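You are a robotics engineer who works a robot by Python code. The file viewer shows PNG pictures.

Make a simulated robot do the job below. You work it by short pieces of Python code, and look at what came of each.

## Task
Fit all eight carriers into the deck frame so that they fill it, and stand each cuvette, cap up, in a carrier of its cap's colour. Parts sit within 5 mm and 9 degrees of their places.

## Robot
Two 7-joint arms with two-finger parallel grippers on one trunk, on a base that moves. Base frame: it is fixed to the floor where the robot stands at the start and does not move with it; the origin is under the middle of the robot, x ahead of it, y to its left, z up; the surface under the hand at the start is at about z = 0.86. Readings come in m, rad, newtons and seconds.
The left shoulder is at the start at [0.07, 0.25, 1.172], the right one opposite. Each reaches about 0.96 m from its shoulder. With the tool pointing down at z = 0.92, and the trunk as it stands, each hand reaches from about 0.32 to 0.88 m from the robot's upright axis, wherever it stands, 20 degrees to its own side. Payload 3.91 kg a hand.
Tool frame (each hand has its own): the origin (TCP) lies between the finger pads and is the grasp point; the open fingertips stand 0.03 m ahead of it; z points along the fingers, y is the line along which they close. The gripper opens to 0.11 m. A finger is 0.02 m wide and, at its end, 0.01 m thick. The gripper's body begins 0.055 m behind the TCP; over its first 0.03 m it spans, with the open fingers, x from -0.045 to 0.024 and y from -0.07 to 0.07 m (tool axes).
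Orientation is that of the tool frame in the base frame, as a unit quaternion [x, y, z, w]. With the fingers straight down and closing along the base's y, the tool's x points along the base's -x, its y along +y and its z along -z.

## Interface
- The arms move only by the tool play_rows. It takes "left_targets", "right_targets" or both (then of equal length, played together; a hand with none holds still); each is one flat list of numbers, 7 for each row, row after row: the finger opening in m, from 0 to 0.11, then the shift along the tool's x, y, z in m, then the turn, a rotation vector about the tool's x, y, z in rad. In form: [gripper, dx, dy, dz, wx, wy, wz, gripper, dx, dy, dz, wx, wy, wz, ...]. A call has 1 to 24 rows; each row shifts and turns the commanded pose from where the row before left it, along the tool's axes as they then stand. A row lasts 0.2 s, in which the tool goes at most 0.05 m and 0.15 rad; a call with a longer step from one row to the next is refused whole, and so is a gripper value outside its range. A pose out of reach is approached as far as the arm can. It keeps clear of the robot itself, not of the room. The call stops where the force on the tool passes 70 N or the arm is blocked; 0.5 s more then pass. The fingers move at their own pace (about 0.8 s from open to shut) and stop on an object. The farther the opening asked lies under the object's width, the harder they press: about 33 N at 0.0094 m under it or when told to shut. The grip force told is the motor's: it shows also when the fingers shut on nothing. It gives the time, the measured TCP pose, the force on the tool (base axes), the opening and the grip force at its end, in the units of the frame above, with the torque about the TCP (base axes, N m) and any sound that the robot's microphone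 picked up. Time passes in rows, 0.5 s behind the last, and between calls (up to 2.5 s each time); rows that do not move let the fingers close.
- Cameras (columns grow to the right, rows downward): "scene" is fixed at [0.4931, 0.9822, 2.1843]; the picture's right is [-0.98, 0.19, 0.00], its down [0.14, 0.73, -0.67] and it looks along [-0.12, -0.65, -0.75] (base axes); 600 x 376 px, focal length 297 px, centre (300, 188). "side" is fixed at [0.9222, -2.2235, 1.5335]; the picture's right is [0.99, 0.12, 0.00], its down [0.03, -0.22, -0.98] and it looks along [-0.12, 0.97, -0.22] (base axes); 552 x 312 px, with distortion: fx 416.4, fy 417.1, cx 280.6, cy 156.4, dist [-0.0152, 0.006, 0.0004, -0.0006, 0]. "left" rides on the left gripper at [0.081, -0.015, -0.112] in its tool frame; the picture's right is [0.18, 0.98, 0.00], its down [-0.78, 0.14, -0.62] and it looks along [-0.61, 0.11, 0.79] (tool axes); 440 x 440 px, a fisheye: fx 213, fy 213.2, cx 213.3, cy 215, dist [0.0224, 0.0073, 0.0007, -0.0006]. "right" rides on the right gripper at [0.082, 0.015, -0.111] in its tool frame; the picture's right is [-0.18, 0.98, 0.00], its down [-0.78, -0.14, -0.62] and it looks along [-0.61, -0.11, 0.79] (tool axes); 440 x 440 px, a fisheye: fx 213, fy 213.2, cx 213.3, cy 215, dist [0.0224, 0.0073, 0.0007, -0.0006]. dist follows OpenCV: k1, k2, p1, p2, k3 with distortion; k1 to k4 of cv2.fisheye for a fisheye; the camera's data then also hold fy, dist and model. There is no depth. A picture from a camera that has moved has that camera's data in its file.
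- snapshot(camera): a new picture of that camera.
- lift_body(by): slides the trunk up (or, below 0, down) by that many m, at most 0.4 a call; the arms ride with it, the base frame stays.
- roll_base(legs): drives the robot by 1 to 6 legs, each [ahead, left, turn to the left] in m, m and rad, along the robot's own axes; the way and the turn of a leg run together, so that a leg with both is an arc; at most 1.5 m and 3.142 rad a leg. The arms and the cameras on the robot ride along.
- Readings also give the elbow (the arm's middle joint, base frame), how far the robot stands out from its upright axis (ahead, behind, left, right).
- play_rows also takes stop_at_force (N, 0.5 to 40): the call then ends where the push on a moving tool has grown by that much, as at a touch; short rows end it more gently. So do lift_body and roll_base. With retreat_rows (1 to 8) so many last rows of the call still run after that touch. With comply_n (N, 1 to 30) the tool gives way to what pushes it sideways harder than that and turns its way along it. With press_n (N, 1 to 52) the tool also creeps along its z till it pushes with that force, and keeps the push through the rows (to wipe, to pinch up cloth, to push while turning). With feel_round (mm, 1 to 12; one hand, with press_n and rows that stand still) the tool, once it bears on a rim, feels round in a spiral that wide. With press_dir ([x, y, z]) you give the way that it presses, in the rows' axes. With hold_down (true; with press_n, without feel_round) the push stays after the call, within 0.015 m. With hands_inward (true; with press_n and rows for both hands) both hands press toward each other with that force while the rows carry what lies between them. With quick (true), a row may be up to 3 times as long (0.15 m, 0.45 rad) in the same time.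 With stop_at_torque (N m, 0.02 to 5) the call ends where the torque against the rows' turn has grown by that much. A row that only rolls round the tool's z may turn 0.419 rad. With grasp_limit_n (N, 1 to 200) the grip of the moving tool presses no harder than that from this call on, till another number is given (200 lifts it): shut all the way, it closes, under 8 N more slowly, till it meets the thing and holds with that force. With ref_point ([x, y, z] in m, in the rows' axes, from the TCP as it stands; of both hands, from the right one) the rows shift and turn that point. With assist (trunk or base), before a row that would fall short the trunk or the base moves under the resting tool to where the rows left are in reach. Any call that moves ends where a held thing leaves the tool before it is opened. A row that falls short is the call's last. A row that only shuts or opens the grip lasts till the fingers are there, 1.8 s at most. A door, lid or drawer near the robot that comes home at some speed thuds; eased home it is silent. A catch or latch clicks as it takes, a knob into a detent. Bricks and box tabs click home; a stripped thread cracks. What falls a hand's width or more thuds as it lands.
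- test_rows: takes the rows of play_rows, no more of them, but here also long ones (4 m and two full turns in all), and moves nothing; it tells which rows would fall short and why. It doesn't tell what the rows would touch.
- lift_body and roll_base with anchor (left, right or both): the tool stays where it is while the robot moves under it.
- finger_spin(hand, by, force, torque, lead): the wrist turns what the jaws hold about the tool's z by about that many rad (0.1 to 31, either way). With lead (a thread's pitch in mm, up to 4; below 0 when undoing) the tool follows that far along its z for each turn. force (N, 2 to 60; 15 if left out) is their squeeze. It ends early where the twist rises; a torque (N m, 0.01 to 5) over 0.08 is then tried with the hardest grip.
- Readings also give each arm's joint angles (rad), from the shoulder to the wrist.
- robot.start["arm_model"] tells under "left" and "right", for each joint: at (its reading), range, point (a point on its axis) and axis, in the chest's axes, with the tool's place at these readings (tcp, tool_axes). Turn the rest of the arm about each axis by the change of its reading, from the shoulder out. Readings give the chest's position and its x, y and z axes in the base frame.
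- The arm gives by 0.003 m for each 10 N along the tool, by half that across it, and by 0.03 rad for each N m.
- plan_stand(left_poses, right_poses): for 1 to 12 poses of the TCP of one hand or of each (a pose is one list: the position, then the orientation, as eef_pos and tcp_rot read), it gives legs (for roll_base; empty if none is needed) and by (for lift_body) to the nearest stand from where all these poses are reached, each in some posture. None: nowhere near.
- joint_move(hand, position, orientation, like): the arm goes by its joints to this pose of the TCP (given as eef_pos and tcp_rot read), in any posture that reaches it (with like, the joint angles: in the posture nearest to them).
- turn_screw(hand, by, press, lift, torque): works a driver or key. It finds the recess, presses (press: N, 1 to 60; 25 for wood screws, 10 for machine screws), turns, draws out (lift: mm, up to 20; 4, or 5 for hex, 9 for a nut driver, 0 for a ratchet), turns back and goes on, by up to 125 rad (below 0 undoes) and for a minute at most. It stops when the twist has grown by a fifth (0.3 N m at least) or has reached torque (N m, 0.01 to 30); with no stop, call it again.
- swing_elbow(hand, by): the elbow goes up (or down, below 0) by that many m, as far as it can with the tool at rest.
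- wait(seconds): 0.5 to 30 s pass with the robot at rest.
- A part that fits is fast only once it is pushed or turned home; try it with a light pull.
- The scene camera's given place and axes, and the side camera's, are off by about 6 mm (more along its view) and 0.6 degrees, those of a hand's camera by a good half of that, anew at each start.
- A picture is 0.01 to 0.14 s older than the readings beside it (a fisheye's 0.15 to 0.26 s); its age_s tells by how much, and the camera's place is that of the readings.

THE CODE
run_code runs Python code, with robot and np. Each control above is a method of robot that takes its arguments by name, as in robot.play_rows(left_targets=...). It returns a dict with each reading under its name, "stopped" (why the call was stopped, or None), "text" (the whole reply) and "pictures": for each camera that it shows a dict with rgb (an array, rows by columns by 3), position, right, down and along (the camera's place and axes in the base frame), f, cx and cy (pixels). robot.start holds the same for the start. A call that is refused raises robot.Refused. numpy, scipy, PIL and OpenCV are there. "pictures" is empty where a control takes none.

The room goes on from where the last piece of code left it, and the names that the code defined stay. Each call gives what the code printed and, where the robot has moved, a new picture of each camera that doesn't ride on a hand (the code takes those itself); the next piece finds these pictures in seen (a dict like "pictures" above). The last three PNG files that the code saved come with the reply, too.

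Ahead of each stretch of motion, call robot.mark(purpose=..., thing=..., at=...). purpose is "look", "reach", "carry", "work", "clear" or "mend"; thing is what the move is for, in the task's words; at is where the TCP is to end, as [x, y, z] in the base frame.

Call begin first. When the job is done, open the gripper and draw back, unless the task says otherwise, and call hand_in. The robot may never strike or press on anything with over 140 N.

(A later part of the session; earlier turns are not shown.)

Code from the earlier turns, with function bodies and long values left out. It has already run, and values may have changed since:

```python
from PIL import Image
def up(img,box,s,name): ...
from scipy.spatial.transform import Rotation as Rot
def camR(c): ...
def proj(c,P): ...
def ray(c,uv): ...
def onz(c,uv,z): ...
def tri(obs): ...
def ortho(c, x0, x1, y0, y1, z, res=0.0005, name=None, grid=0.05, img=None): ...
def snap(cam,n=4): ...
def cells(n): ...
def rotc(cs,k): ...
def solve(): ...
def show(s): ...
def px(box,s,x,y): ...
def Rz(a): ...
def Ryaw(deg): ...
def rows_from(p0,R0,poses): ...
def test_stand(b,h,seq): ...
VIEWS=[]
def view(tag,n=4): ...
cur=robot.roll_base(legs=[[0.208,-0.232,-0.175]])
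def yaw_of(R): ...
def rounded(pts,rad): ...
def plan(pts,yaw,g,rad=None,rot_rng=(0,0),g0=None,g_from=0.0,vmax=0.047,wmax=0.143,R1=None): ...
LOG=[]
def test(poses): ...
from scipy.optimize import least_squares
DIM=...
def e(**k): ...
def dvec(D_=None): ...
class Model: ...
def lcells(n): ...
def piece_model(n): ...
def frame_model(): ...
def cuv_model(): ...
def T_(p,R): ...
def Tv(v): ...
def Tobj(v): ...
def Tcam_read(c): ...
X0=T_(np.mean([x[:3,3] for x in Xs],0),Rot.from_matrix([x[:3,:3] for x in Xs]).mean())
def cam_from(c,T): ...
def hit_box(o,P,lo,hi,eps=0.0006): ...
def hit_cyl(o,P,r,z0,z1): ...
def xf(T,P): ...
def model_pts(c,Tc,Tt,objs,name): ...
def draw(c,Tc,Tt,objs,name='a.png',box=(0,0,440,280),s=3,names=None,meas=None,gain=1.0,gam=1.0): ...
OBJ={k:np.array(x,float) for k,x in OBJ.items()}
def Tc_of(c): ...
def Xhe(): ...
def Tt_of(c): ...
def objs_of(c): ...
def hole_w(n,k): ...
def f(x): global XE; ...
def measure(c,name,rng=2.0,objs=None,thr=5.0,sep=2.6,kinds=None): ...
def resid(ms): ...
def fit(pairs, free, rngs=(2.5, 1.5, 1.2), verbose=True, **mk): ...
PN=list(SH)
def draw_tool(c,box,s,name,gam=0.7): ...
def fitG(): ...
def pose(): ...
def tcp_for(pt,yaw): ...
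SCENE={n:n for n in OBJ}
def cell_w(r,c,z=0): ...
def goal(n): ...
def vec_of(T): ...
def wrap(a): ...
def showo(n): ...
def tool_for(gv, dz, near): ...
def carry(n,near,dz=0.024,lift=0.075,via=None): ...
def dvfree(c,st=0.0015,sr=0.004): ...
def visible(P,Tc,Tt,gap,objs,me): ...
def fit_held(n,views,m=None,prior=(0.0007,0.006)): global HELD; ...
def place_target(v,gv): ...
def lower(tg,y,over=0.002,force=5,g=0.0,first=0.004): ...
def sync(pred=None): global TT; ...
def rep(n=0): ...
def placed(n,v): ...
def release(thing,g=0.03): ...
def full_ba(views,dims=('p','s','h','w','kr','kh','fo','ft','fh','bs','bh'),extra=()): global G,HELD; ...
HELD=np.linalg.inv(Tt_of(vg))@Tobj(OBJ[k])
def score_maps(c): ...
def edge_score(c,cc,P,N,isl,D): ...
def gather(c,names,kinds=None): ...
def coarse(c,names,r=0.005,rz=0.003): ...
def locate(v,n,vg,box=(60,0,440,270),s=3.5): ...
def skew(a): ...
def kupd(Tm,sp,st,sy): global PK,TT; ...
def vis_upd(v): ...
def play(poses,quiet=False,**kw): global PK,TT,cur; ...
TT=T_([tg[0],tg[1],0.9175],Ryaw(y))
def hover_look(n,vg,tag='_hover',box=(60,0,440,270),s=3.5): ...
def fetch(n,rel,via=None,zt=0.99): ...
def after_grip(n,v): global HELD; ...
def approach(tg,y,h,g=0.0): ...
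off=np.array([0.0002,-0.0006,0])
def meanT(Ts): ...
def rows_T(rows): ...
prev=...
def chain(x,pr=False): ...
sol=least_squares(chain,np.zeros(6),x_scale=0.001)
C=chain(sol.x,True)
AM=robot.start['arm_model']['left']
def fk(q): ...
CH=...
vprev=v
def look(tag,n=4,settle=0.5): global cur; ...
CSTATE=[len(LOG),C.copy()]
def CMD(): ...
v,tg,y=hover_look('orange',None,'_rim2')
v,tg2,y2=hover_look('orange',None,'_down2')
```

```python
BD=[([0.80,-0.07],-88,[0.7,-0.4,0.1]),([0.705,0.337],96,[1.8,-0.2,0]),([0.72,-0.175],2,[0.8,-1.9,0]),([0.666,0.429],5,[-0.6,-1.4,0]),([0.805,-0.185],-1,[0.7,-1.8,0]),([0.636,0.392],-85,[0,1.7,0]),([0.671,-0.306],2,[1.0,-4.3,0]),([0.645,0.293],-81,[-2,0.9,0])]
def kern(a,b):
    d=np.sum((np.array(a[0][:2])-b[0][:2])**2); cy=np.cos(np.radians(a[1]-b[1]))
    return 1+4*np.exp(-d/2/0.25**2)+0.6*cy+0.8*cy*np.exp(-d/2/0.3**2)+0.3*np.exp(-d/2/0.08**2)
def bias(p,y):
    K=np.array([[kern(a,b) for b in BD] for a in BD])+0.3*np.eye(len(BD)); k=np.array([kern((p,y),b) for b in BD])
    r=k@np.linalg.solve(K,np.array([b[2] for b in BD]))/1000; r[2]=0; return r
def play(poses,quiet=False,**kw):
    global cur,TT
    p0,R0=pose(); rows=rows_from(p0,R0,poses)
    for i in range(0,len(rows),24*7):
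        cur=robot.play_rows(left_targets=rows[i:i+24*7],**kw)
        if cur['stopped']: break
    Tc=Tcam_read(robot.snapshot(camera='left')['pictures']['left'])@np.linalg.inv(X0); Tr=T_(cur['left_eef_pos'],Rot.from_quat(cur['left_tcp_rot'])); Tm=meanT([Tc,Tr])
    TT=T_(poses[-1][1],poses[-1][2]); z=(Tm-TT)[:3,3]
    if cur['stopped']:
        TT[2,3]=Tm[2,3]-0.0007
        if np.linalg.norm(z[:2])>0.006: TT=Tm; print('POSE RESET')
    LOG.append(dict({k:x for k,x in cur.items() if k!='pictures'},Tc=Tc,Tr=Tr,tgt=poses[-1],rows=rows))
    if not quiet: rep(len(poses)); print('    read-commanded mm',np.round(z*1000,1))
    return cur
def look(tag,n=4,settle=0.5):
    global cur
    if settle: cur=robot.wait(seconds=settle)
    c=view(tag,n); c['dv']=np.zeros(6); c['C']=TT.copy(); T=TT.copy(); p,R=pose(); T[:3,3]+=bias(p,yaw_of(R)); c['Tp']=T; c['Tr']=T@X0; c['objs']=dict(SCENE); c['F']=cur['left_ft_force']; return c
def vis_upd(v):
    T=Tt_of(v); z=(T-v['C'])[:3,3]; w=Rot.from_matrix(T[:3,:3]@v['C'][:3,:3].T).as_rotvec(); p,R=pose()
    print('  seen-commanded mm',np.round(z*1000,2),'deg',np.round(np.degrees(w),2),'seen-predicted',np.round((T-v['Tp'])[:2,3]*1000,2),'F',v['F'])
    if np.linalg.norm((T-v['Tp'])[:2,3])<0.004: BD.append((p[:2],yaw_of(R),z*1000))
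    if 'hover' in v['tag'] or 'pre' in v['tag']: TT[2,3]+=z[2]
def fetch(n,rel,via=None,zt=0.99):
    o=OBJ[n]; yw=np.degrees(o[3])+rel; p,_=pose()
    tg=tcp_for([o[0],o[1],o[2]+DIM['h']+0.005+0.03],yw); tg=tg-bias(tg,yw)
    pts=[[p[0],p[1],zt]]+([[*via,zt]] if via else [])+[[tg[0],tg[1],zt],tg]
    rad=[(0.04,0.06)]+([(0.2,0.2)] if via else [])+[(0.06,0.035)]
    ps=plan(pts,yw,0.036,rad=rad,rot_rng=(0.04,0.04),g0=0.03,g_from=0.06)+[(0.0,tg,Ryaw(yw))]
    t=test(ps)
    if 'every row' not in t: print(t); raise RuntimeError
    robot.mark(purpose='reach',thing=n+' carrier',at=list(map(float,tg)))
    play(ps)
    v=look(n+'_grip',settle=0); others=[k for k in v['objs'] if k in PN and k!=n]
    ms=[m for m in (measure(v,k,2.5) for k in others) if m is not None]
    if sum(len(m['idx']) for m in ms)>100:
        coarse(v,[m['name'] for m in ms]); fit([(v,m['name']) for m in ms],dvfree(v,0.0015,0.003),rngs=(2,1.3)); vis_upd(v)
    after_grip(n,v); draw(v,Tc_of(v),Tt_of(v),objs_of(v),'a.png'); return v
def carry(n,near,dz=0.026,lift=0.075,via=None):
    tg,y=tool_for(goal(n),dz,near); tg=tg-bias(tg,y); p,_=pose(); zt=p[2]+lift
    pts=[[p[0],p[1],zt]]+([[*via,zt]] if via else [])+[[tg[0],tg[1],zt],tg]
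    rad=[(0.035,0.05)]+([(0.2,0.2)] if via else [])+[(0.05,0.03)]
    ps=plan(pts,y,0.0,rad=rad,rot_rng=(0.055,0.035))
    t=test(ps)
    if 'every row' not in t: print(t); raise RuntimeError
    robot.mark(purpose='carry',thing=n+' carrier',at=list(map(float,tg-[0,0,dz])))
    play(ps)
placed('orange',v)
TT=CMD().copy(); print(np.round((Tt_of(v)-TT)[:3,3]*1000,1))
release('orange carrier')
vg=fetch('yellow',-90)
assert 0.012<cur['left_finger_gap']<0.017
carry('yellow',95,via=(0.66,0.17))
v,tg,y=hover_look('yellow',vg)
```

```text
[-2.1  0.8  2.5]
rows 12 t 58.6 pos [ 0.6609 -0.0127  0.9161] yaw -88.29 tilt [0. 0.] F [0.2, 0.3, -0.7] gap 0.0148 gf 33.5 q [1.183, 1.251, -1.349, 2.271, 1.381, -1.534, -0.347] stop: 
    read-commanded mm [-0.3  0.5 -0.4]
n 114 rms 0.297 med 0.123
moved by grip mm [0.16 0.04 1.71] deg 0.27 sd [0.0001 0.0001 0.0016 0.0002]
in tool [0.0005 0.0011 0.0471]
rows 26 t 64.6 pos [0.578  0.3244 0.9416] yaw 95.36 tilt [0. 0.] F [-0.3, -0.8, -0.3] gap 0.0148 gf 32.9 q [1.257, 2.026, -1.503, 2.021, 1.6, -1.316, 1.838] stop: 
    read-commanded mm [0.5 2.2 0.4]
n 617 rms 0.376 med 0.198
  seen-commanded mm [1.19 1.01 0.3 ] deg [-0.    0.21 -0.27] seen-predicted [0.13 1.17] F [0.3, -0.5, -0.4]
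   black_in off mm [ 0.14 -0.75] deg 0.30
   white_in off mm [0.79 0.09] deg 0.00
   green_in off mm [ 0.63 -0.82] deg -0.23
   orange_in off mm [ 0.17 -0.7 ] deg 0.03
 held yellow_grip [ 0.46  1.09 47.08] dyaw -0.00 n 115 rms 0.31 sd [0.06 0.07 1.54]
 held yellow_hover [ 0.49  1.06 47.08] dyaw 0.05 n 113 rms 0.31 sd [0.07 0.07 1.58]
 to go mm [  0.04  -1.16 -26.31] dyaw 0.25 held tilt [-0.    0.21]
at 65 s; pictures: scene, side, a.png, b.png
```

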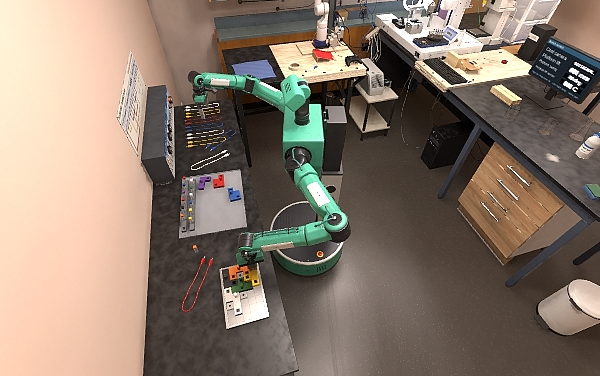

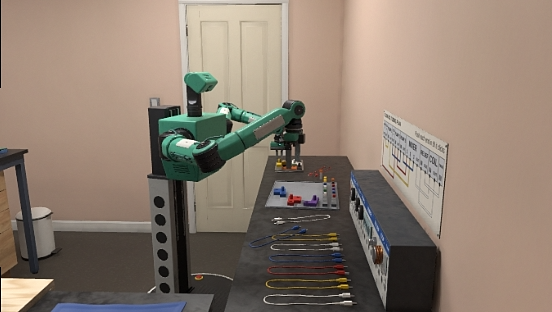

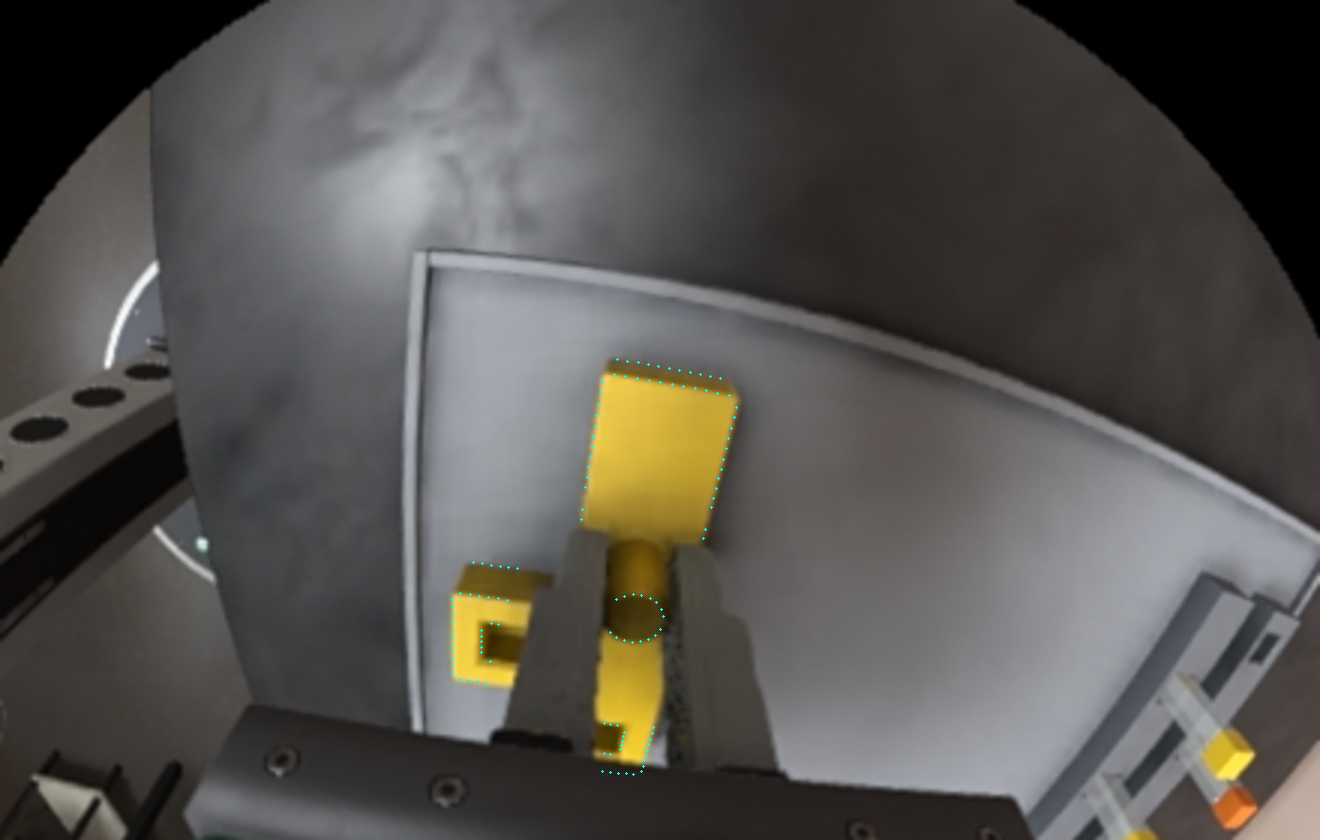

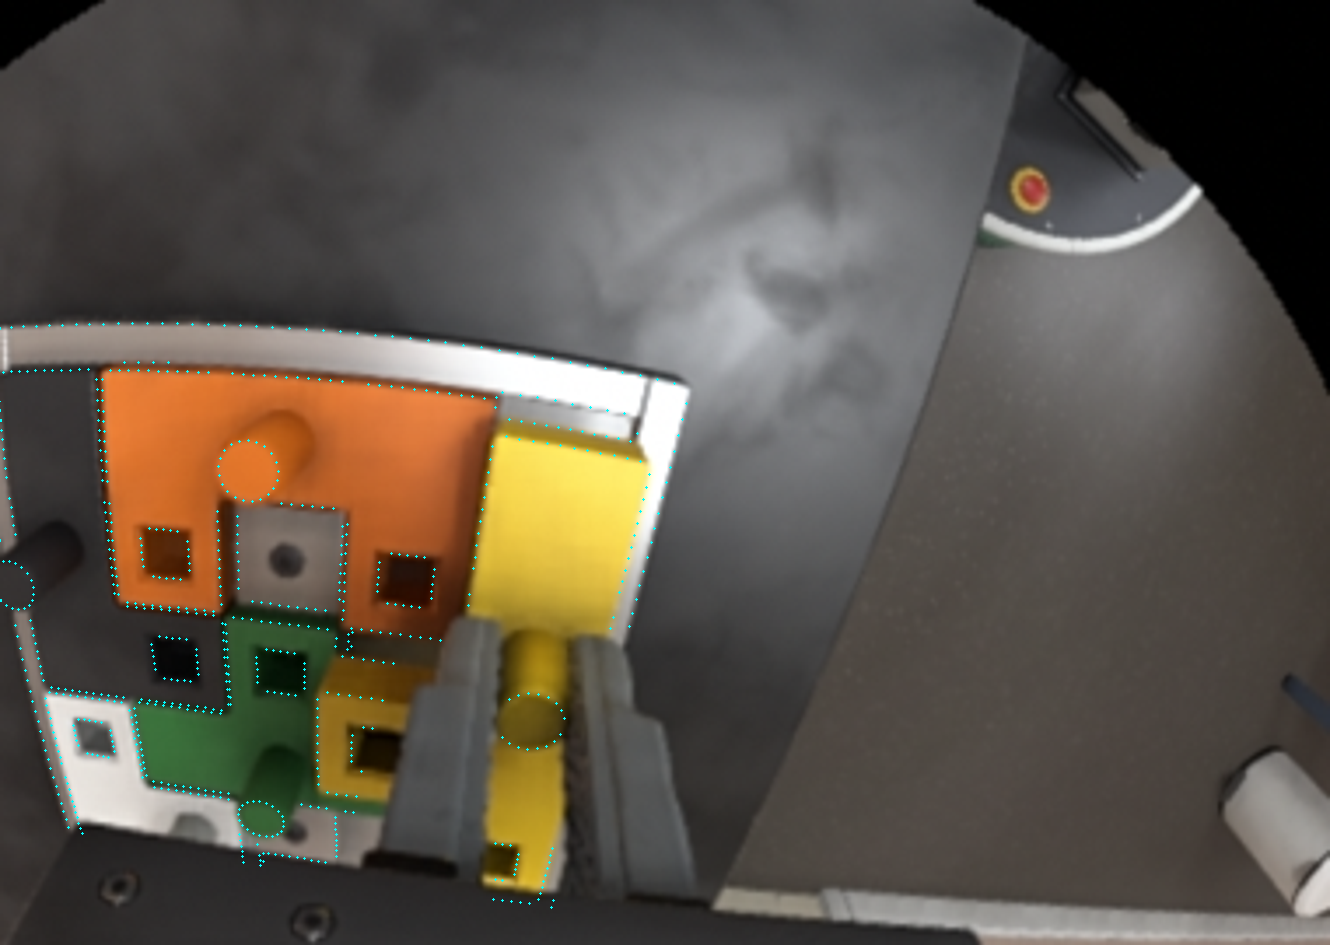

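```python
off=np.array([0.0,-0.0008,0])
robot.mark(purpose='carry',thing='yellow carrier',at=list(map(float,tg+off)))
dz=lower(tg+off,y)
v,tg2,y2=hover_look('yellow',None,'_down')
```

```text
rows 6 t 67.1 pos [0.578  0.3225 0.917 ] yaw 95.61 tilt [0. 0.] F [0.6, 0.9, -2.0] gap 0.0148 gf 33.4 q [1.232, 2.009, -1.555, 2.016, 1.576, -1.246, 1.859] stop: stopped in row 6 (left hand): the force on the tool changed by as much
    read-commanded mm [-0.8  1.9  4.1]
  above goal mm 1.36
n 512 rms 0.383 med 0.207
  seen-commanded mm [ 0.54  1.03 -0.33] deg [-0.02  0.22 -0.06] seen-predicted [-0.63  0.21] F [-0.8, 0.6, -0.3]
   black_in off mm [ 0.05 -0.69] deg 0.46
   white_in off mm [0.83 0.07] deg 0.00
   green_in off mm [ 0.65 -0.76] deg -0.16
   orange_in off mm [ 0.07 -0.72] deg 0.05
 held yellow_down [ 0.46  1.16 47.08] dyaw -0.02 n 97 rms 0.35 sd [0.07 0.1  1.78]
 to go mm [ 0.75  0.79 -1.03] dyaw -0.19 held tilt [-0.02  0.22]
at 68 s; pictures: scene, side, b.png
```

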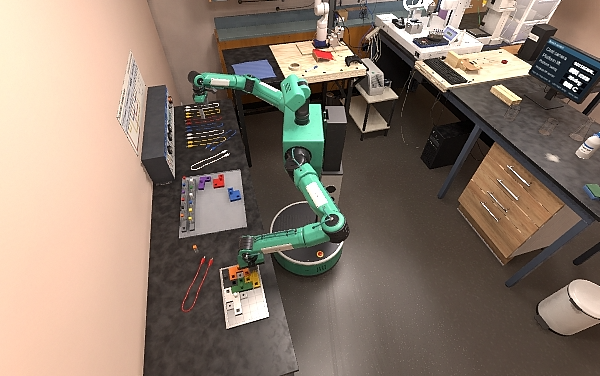

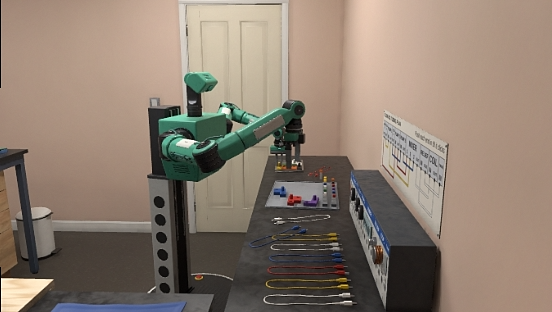

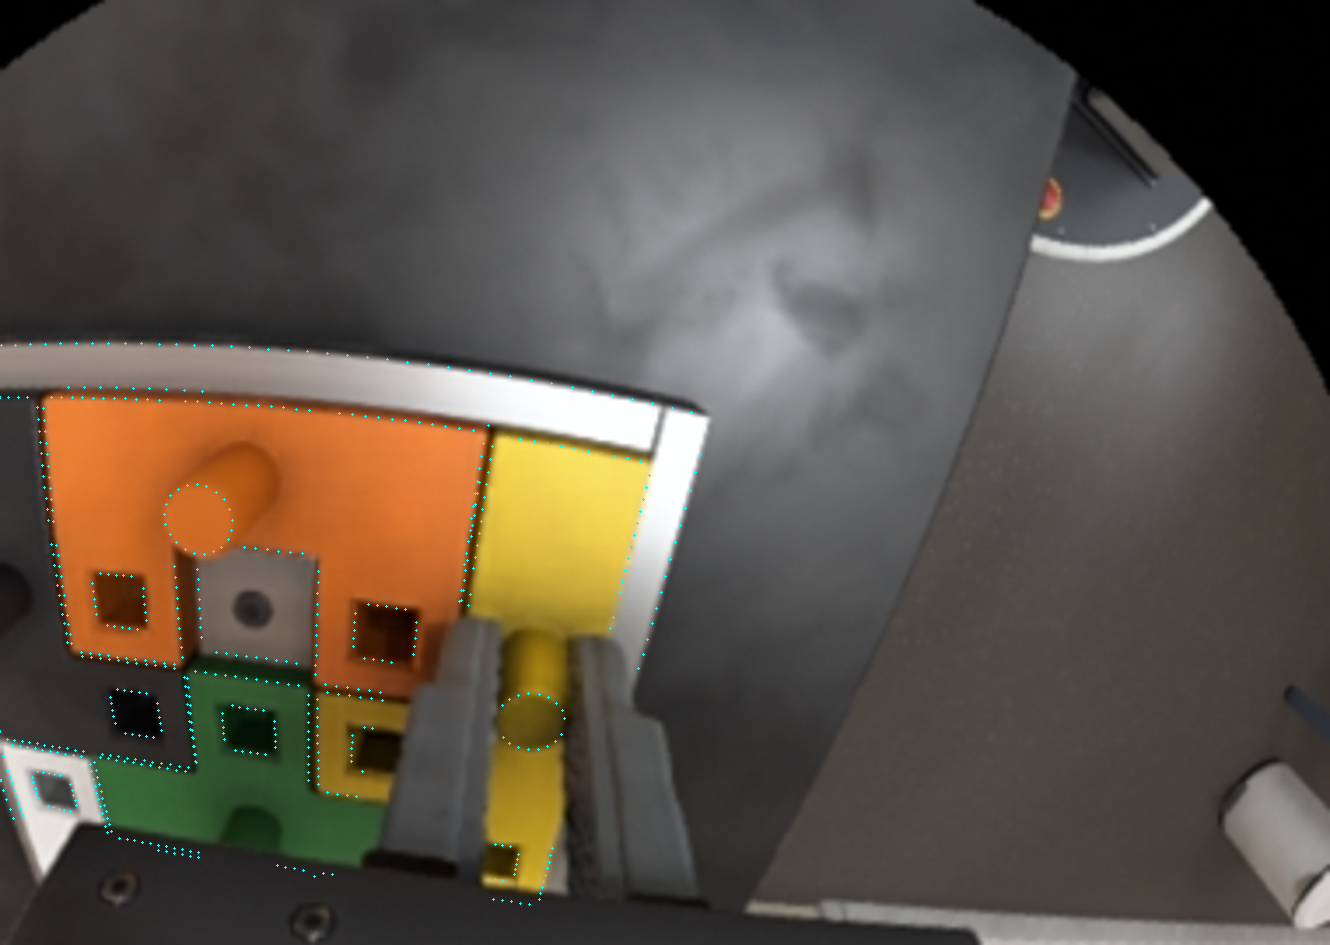

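```python
def fixz(v):
    if LOG[-1]['stopped']: TT[2,3]=Tt_of(v)[2,3]
placed('yellow',v); fixz(v)
release('yellow carrier')
vg=fetch('blue',0,via=(0.67,0.1))
assert 0.012<cur['left_finger_gap']<0.017
carry('blue',95,via=(0.68,0.1))
v,tg,y=hover_look('blue',vg)
```

```text
rows 17 t 72.7 pos [ 0.6656 -0.1798  0.9161] yaw 7.90 tilt [0. 0.] F [-0.9, -1.7, 2.5] gap 0.0147 gf 33.3 q [1.248, 0.775, -1.401, 2.155, 1.342, -1.648, 1.674] stop: 
    read-commanded mm [ 1.1  1.  -0.6]
n 184 rms 0.272 med 0.112
  seen-commanded mm [ 1.29 -1.19 -0.16] deg [0.05 0.07 0.01] seen-predicted [0.52 1.27] F [-0.9, -1.7, 2.5]
n 162 rms 0.321 med 0.155
moved by grip mm [-0.06  1.56  0.36] deg 0.28 sd [0.0001 0.0001 0.0018 0.0002]
in tool [0.0009 0.0012 0.0483]
rows 18 t 77.4 pos [0.5968 0.4551 0.9428] yaw 95.37 tilt [0. 0.] F [1.2, -0.1, 0.1] gap 0.0147 gf 32.5 q [1.246, 1.965, -1.503, 1.625, 1.682, -1.328, 1.494] stop: 
    read-commanded mm [ 0.7 -0.1  1.7]
n 921 rms 0.328 med 0.192
  seen-commanded mm [ 1.47 -0.21  0.56] deg [-0.04 -0.03 -0.1 ] seen-predicted [-0.14 -0.5 ] F [-0.3, 0.9, -1.5]
   black_in off mm [ 0.43 -1.15] deg 0.52
   white_in off mm [0.71 0.1 ] deg -0.01
   green_in off mm [ 0.54 -0.76] deg -0.51
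   orange_in off mm [ 0.01 -0.76] deg 0.11
   yellow_in off mm [-0.62 -0.66] deg 0.10
 held blue_grip [ 0.9   1.2  48.28] dyaw 0.00 n 164 rms 0.35 sd [0.05 0.07 1.66]
 held blue_hover [ 0.92  1.21 48.28] dyaw -0.03 n 165 rms 0.29 sd [0.07 0.05 1.65]
 to go mm [  0.12   0.53 -26.56] dyaw 0.11 held tilt [ 0.02 -0.09]
at 78 s; pictures: scene, side, a.png, b.png
```

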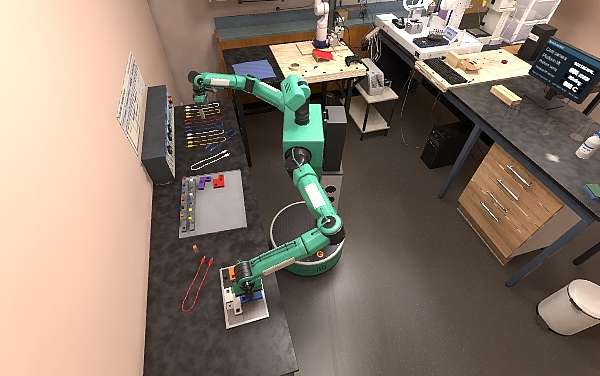

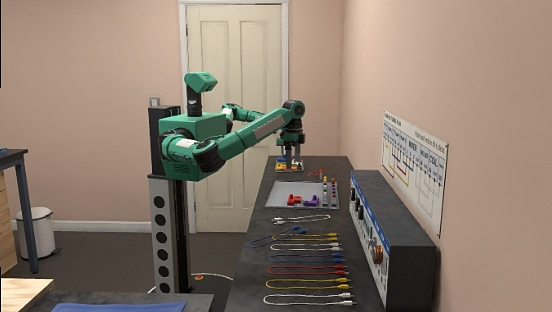

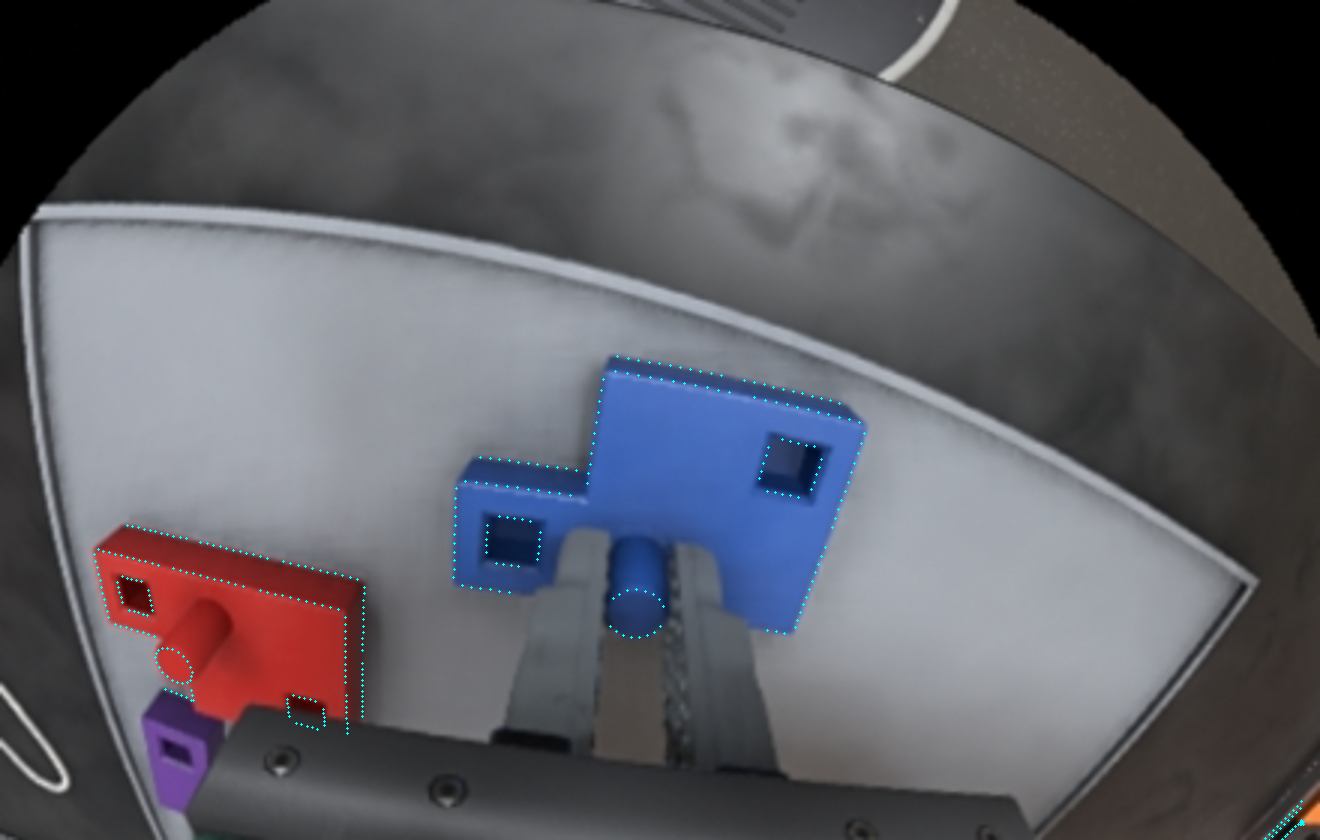

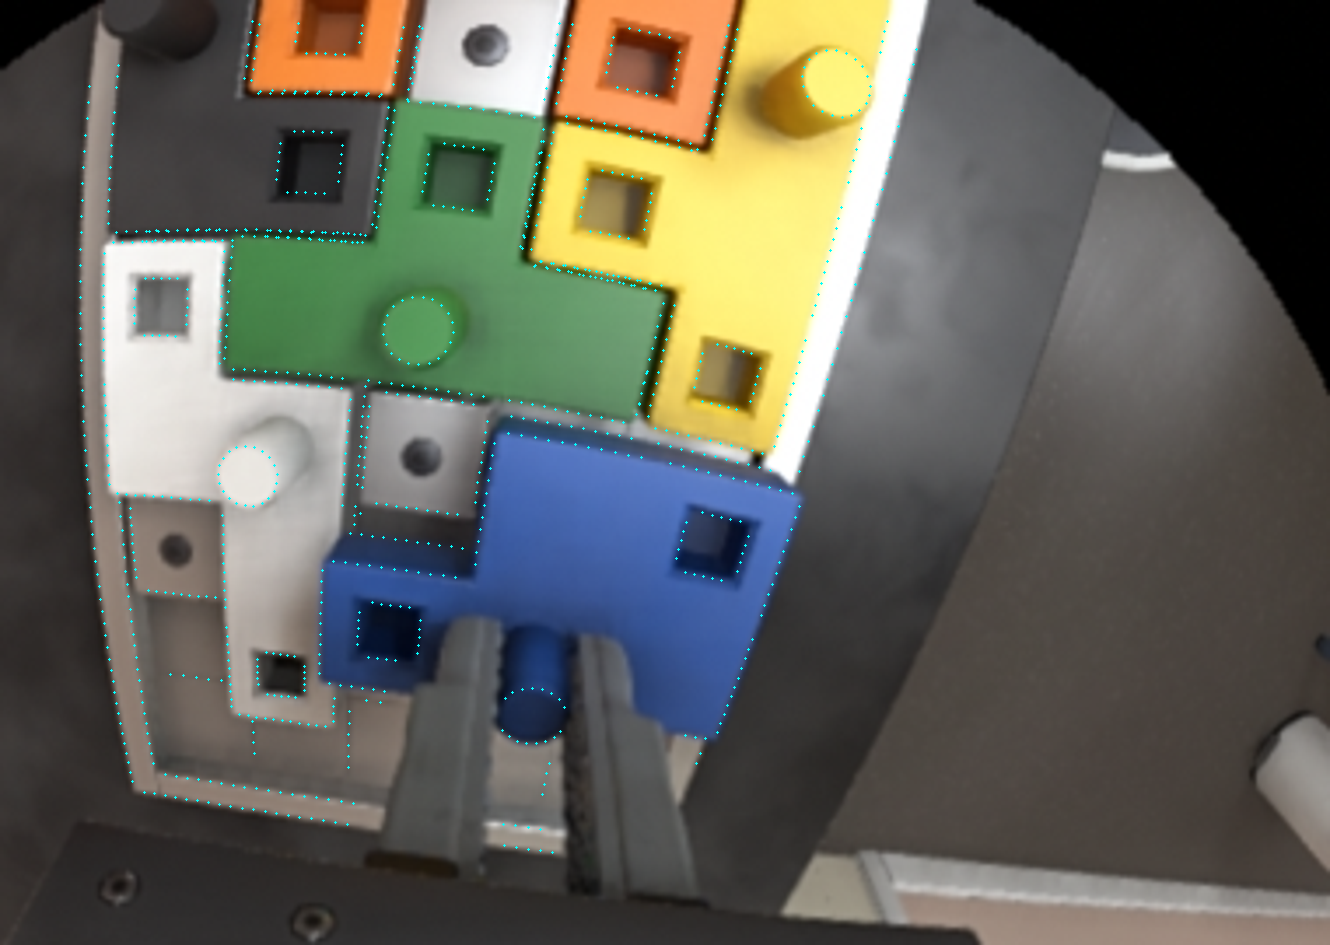

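```python
def seat(n,tg,y,off):
    robot.mark(purpose='carry',thing=n+' carrier',at=list(map(float,tg+off)))
    lower(tg+off,y)
    v,tg2,y2=hover_look(n,None,'_down')
    h=(Tt_of(v)@HELD)[2,3]-OBJ['frame'][2]; print('height over deck mm %.2f'%(h*1000))
    assert h<0.0022
    placed(n,v); fixz(v); Image.open('b.png').save('c.png'); return v
v=seat('blue',tg,y,np.array([0.0002,0.0,0]))
release('blue carrier')
vg=fetch('red',0,via=(0.69,0.1))
assert 0.012<cur['left_finger_gap']<0.017
carry('red',95,via=(0.70,0.1))
v,tg,y=hover_look('red',vg)
```

```text
rows 6 t 79.9 pos [0.5971 0.4557 0.9172] yaw 95.48 tilt [0. 0.] F [0.6, -1.1, -1.0] gap 0.0147 gf 32.8 q [1.23, 1.948, -1.557, 1.607, 1.688, -1.258, 1.489] stop: stopped in row 6 (left hand): the force on the tool changed by as much
    read-commanded mm [1.5 2.1 3.1]
  above goal mm 0.38
n 806 rms 0.308 med 0.189
  seen-commanded mm [1.03 1.2  0.21] deg [ 0.17 -0.01 -0.2 ] seen-predicted [-0.47  1.3 ] F [0.9, 0.1, -1.5]
   black_in off mm [ 0.5 -1.5] deg 0.61
   white_in off mm [0.72 0.2 ] deg -0.09
   green_in off mm [ 0.51 -0.79] deg -0.49
   orange_in off mm [-0.04 -0.74] deg 0.10
   yellow_in off mm [-0.71 -0.61] deg 0.10
 held blue_down [ 0.89  1.19 48.28] dyaw -0.00 n 166 rms 0.34 sd [0.07 0.05 1.72]
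 to go mm [ 0.25 -1.61 -0.59] dyaw 0.11 held tilt [ 0.23 -0.06]
height over deck mm 0.59
rows 22 t 86.6 pos [ 0.7231 -0.2996  0.9161] yaw 1.80 tilt [0. 0.] F [0.4, -2.1, 1.6] gap 0.0145 gf 33.1 q [1.304, 0.454, -1.421, 1.819, 1.342, -1.656, 1.552] stop: 
    read-commanded mm [-1.6  1.4  2. ]
n 131 rms 0.287 med 0.108
moved by grip mm [ 1.12  0.22 -1.22] deg -0.69 sd [0.0001 0.0001 0.0021 0.0002]
in tool [-0.0007  0.0011  0.05  ]
rows 21 t 92.0 pos [0.594  0.4854 0.9446] yaw 96.32 tilt [0. 0.] F [0.2, 0.0, -0.1] gap 0.0145 gf 32.8 q [1.213, 1.953, -1.491, 1.524, 1.714, -1.319, 1.415] stop: 
    read-commanded mm [1.7 2.6 0.9]
n 869 rms 0.304 med 0.194
  seen-commanded mm [ 1.36  2.46 -0.57] deg [ 0.11  0.02 -0.45] seen-predicted [0.09 2.07] F [0.3, 0.4, -0.2]
   white_in off mm [ 0.76 -0.09] deg -0.05
   green_in off mm [ 0.51 -1.01] deg -0.55
   yellow_in off mm [-0.74 -0.66] deg 0.06
   blue_in off mm [-0.2   1.21] deg 0.00
 held red_grip [-0.69  1.07 50.01] dyaw -0.01 n 133 rms 0.32 sd [0.06 0.09 1.95]
 held red_hover [-0.58  1.26 50.01] dyaw -0.02 n 135 rms 0.26 sd [0.09 0.06 2.02]
 to go mm [ 1.000e-02 -2.130e+00 -2.543e+01] dyaw 0.46 held tilt [0.11 0.01]
at 93 s; pictures: scene, side, c.png, a.png, b.png
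```

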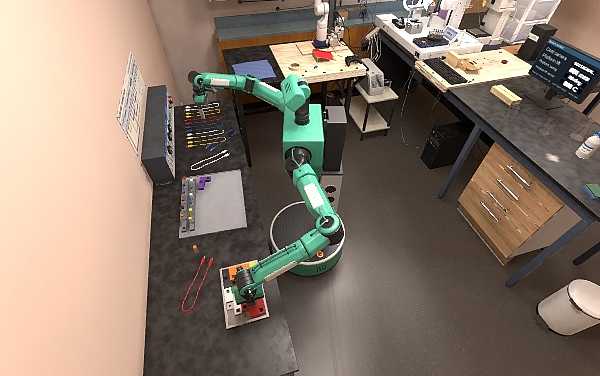

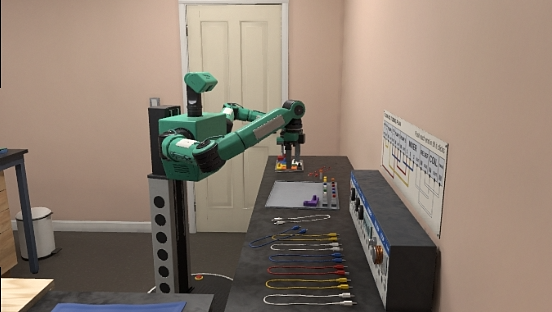

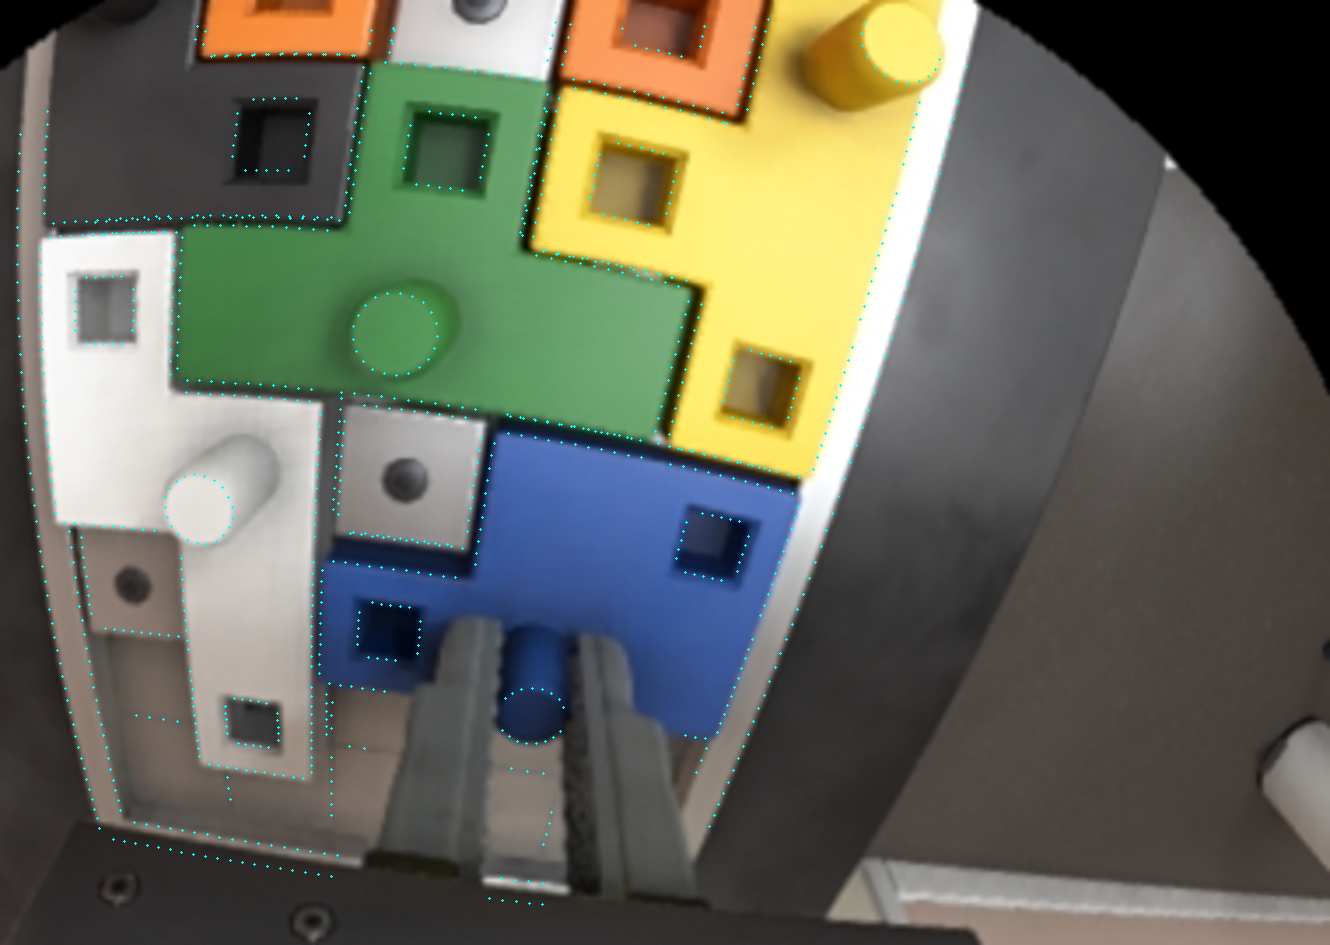

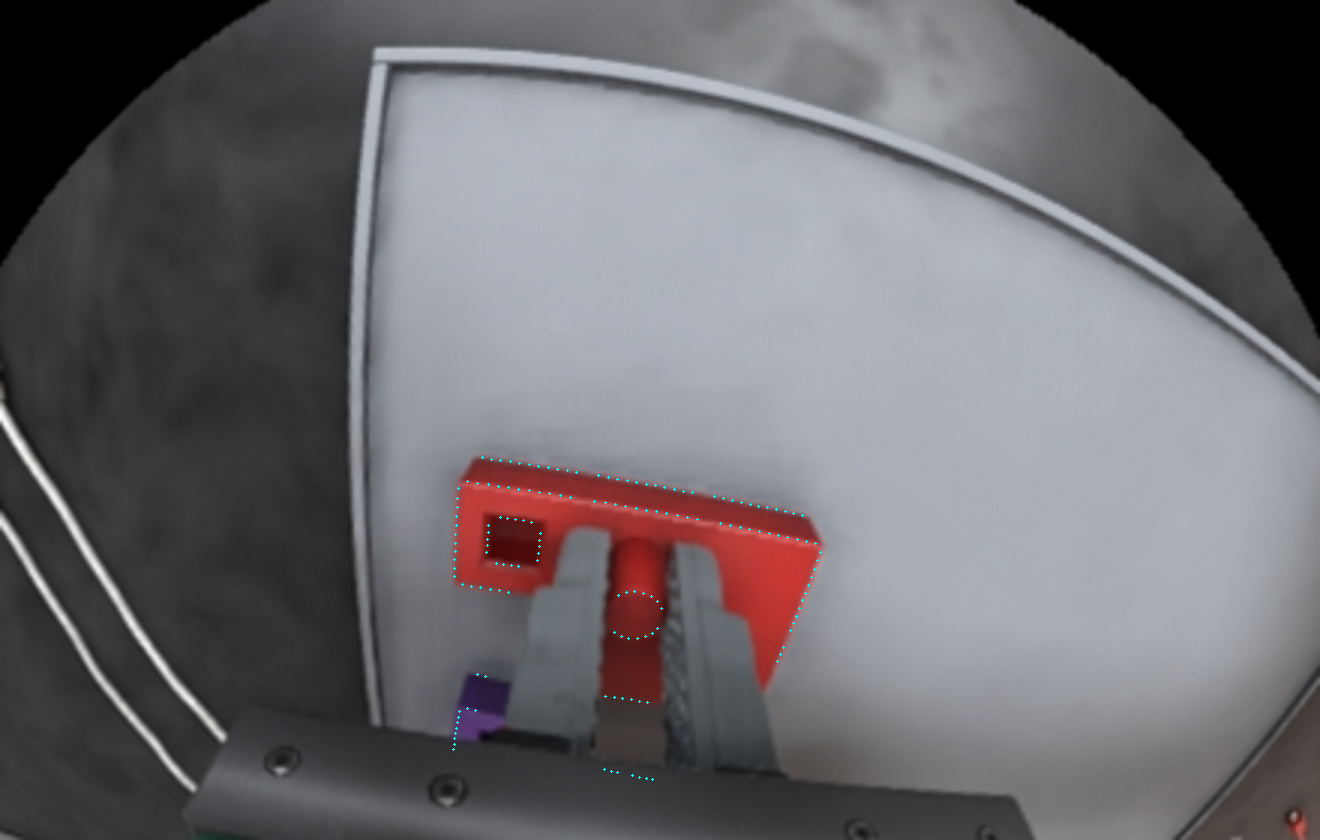

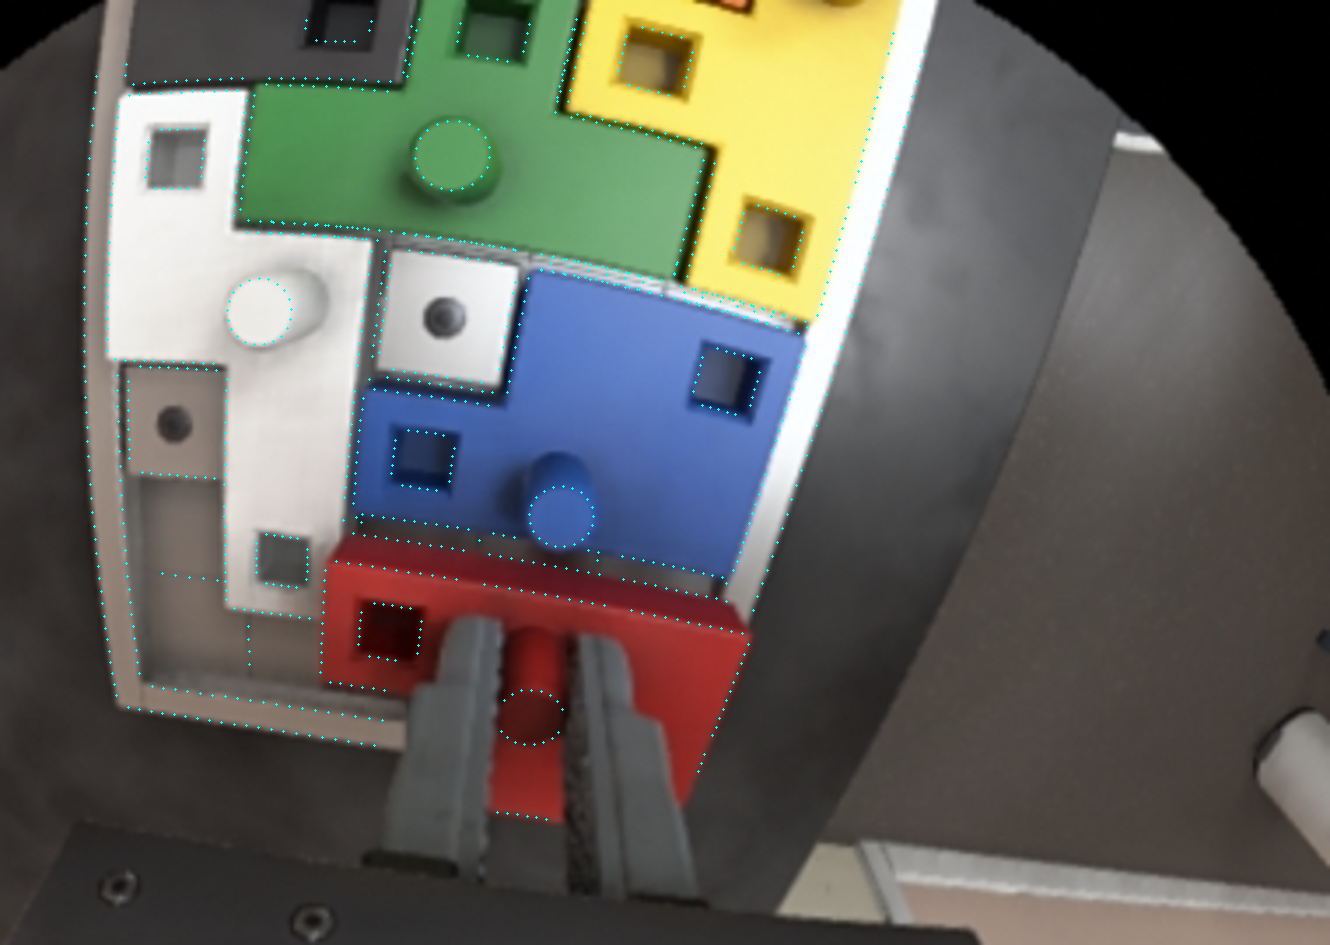

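```python
def seat_path(n,tg,y,way):
    robot.mark(purpose='carry',thing=n+' carrier',at=list(map(float,tg)))
    play([(0.0,tg+np.array(w)/1000,Ryaw(y)) for w in way],stop_at_force=5)
    v,tg2,y2=hover_look(n,None,'_down')
    h=(Tt_of(v)@HELD)[2,3]-OBJ['frame'][2]; print('height over deck mm %.2f'%(h*1000))
    assert h<0.0022
    placed(n,v); fixz(v); Image.open('b.png').save('c.png'); return v
v=seat_path('red',tg,y,[(0,2,21),(0,2,17.5),(0,1.7,14.2),(0,0.5,13.3),(0,-0.3,12.5),(0,-0.3,8),(0,-0.3,3),(0,-0.3,-2)])
release('red carrier')
vg=fetch('purple',0)
assert 0.012<cur['left_finger_gap']<0.017
carry('purple',95)
v,tg,y=hover_look('purple',vg)
```

```text
rows 8 t 94.9 pos [0.594  0.4829 0.9198] yaw 96.78 tilt [0. 0.] F [-0.6, -0.1, -1.5] gap 0.0145 gf 32.3 q [1.199, 1.937, -1.541, 1.522, 1.721, -1.255, 1.429] stop: stopped in row 8 (left hand): the force on the tool changed by as much
    read-commanded mm [1.3 3.  3.9]
n 713 rms 0.309 med 0.194
  seen-commanded mm [ 1.4   2.04 -0.57] deg [ 0.13  0.06 -0.37] seen-predicted [0.08 0.74] F [0.8, -0.2, -0.8]
   white_in off mm [ 0.76 -0.22] deg -0.06
   green_in off mm [ 0.53 -1.25] deg -0.54
   yellow_in off mm [-0.76 -0.94] deg 0.05
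   blue_in off mm [-0.22  1.04] deg 0.06
 held red_down [-0.71  1.12 50.01] dyaw -0.08 n 94 rms 0.32 sd [0.09 0.08 2.44]
 to go mm [-0.04  0.62 -0.64] dyaw 0.00 held tilt [0.13 0.06]
height over deck mm 0.64
rows 23 t 102.2 pos [ 0.8369 -0.3007  0.9161] yaw -5.31 tilt [0. 0.] F [0.3, -0.5, -0.4] gap 0.0149 gf 33.1 q [1.326, 0.382, -1.379, 1.454, 1.328, -1.637, 1.126] stop: 
    read-commanded mm [-2.   0.7  0.2]
n 139 rms 0.287 med 0.104
moved by grip mm [1.23 0.14 0.47] deg 0.12 sd [0.0001 0.0001 0.0018 0.0002]
in tool [-0.0008  0.0012  0.0483]
rows 22 t 107.8 pos [0.6546 0.5226 0.9429] yaw 95.52 tilt [0. 0.] F [0.4, 0.1, -0.4] gap 0.0149 gf 33.0 q [1.122, 1.782, -1.379, 1.258, 1.731, -1.36, 1.312] stop: 
    read-commanded mm [-0.8  1.4  1.4]
n 756 rms 0.279 med 0.134
  seen-commanded mm [-0.65  1.56 -1.  ] deg [ 0.23  0.31 -0.26] seen-predicted [-2.09  0.31] F [-0.1, 0.6, -0.7]
   white_in off mm [ 0.69 -0.2 ] deg 0.09
   green_in off mm [ 0.55 -1.46] deg -0.52
   yellow_in off mm [-0.83 -1.16] deg 0.04
   blue_in off mm [-0.37  0.74] deg 0.05
   red_in off mm [-0.11 -0.67] deg 0.05
 held purple_grip [-0.79  1.14 48.32] dyaw -0.00 n 139 rms 0.30 sd [0.05 0.08 1.68]
 held purple_hover [-0.69  1.18 48.32] dyaw 0.08 n 132 rms 0.31 sd [0.08 0.07 1.82]
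 to go mm [  2.36  -0.48 -25.01] dyaw 0.22 held tilt [0.23 0.31]
at 108 s; pictures: scene, side, c.png, a.png, b.png
```

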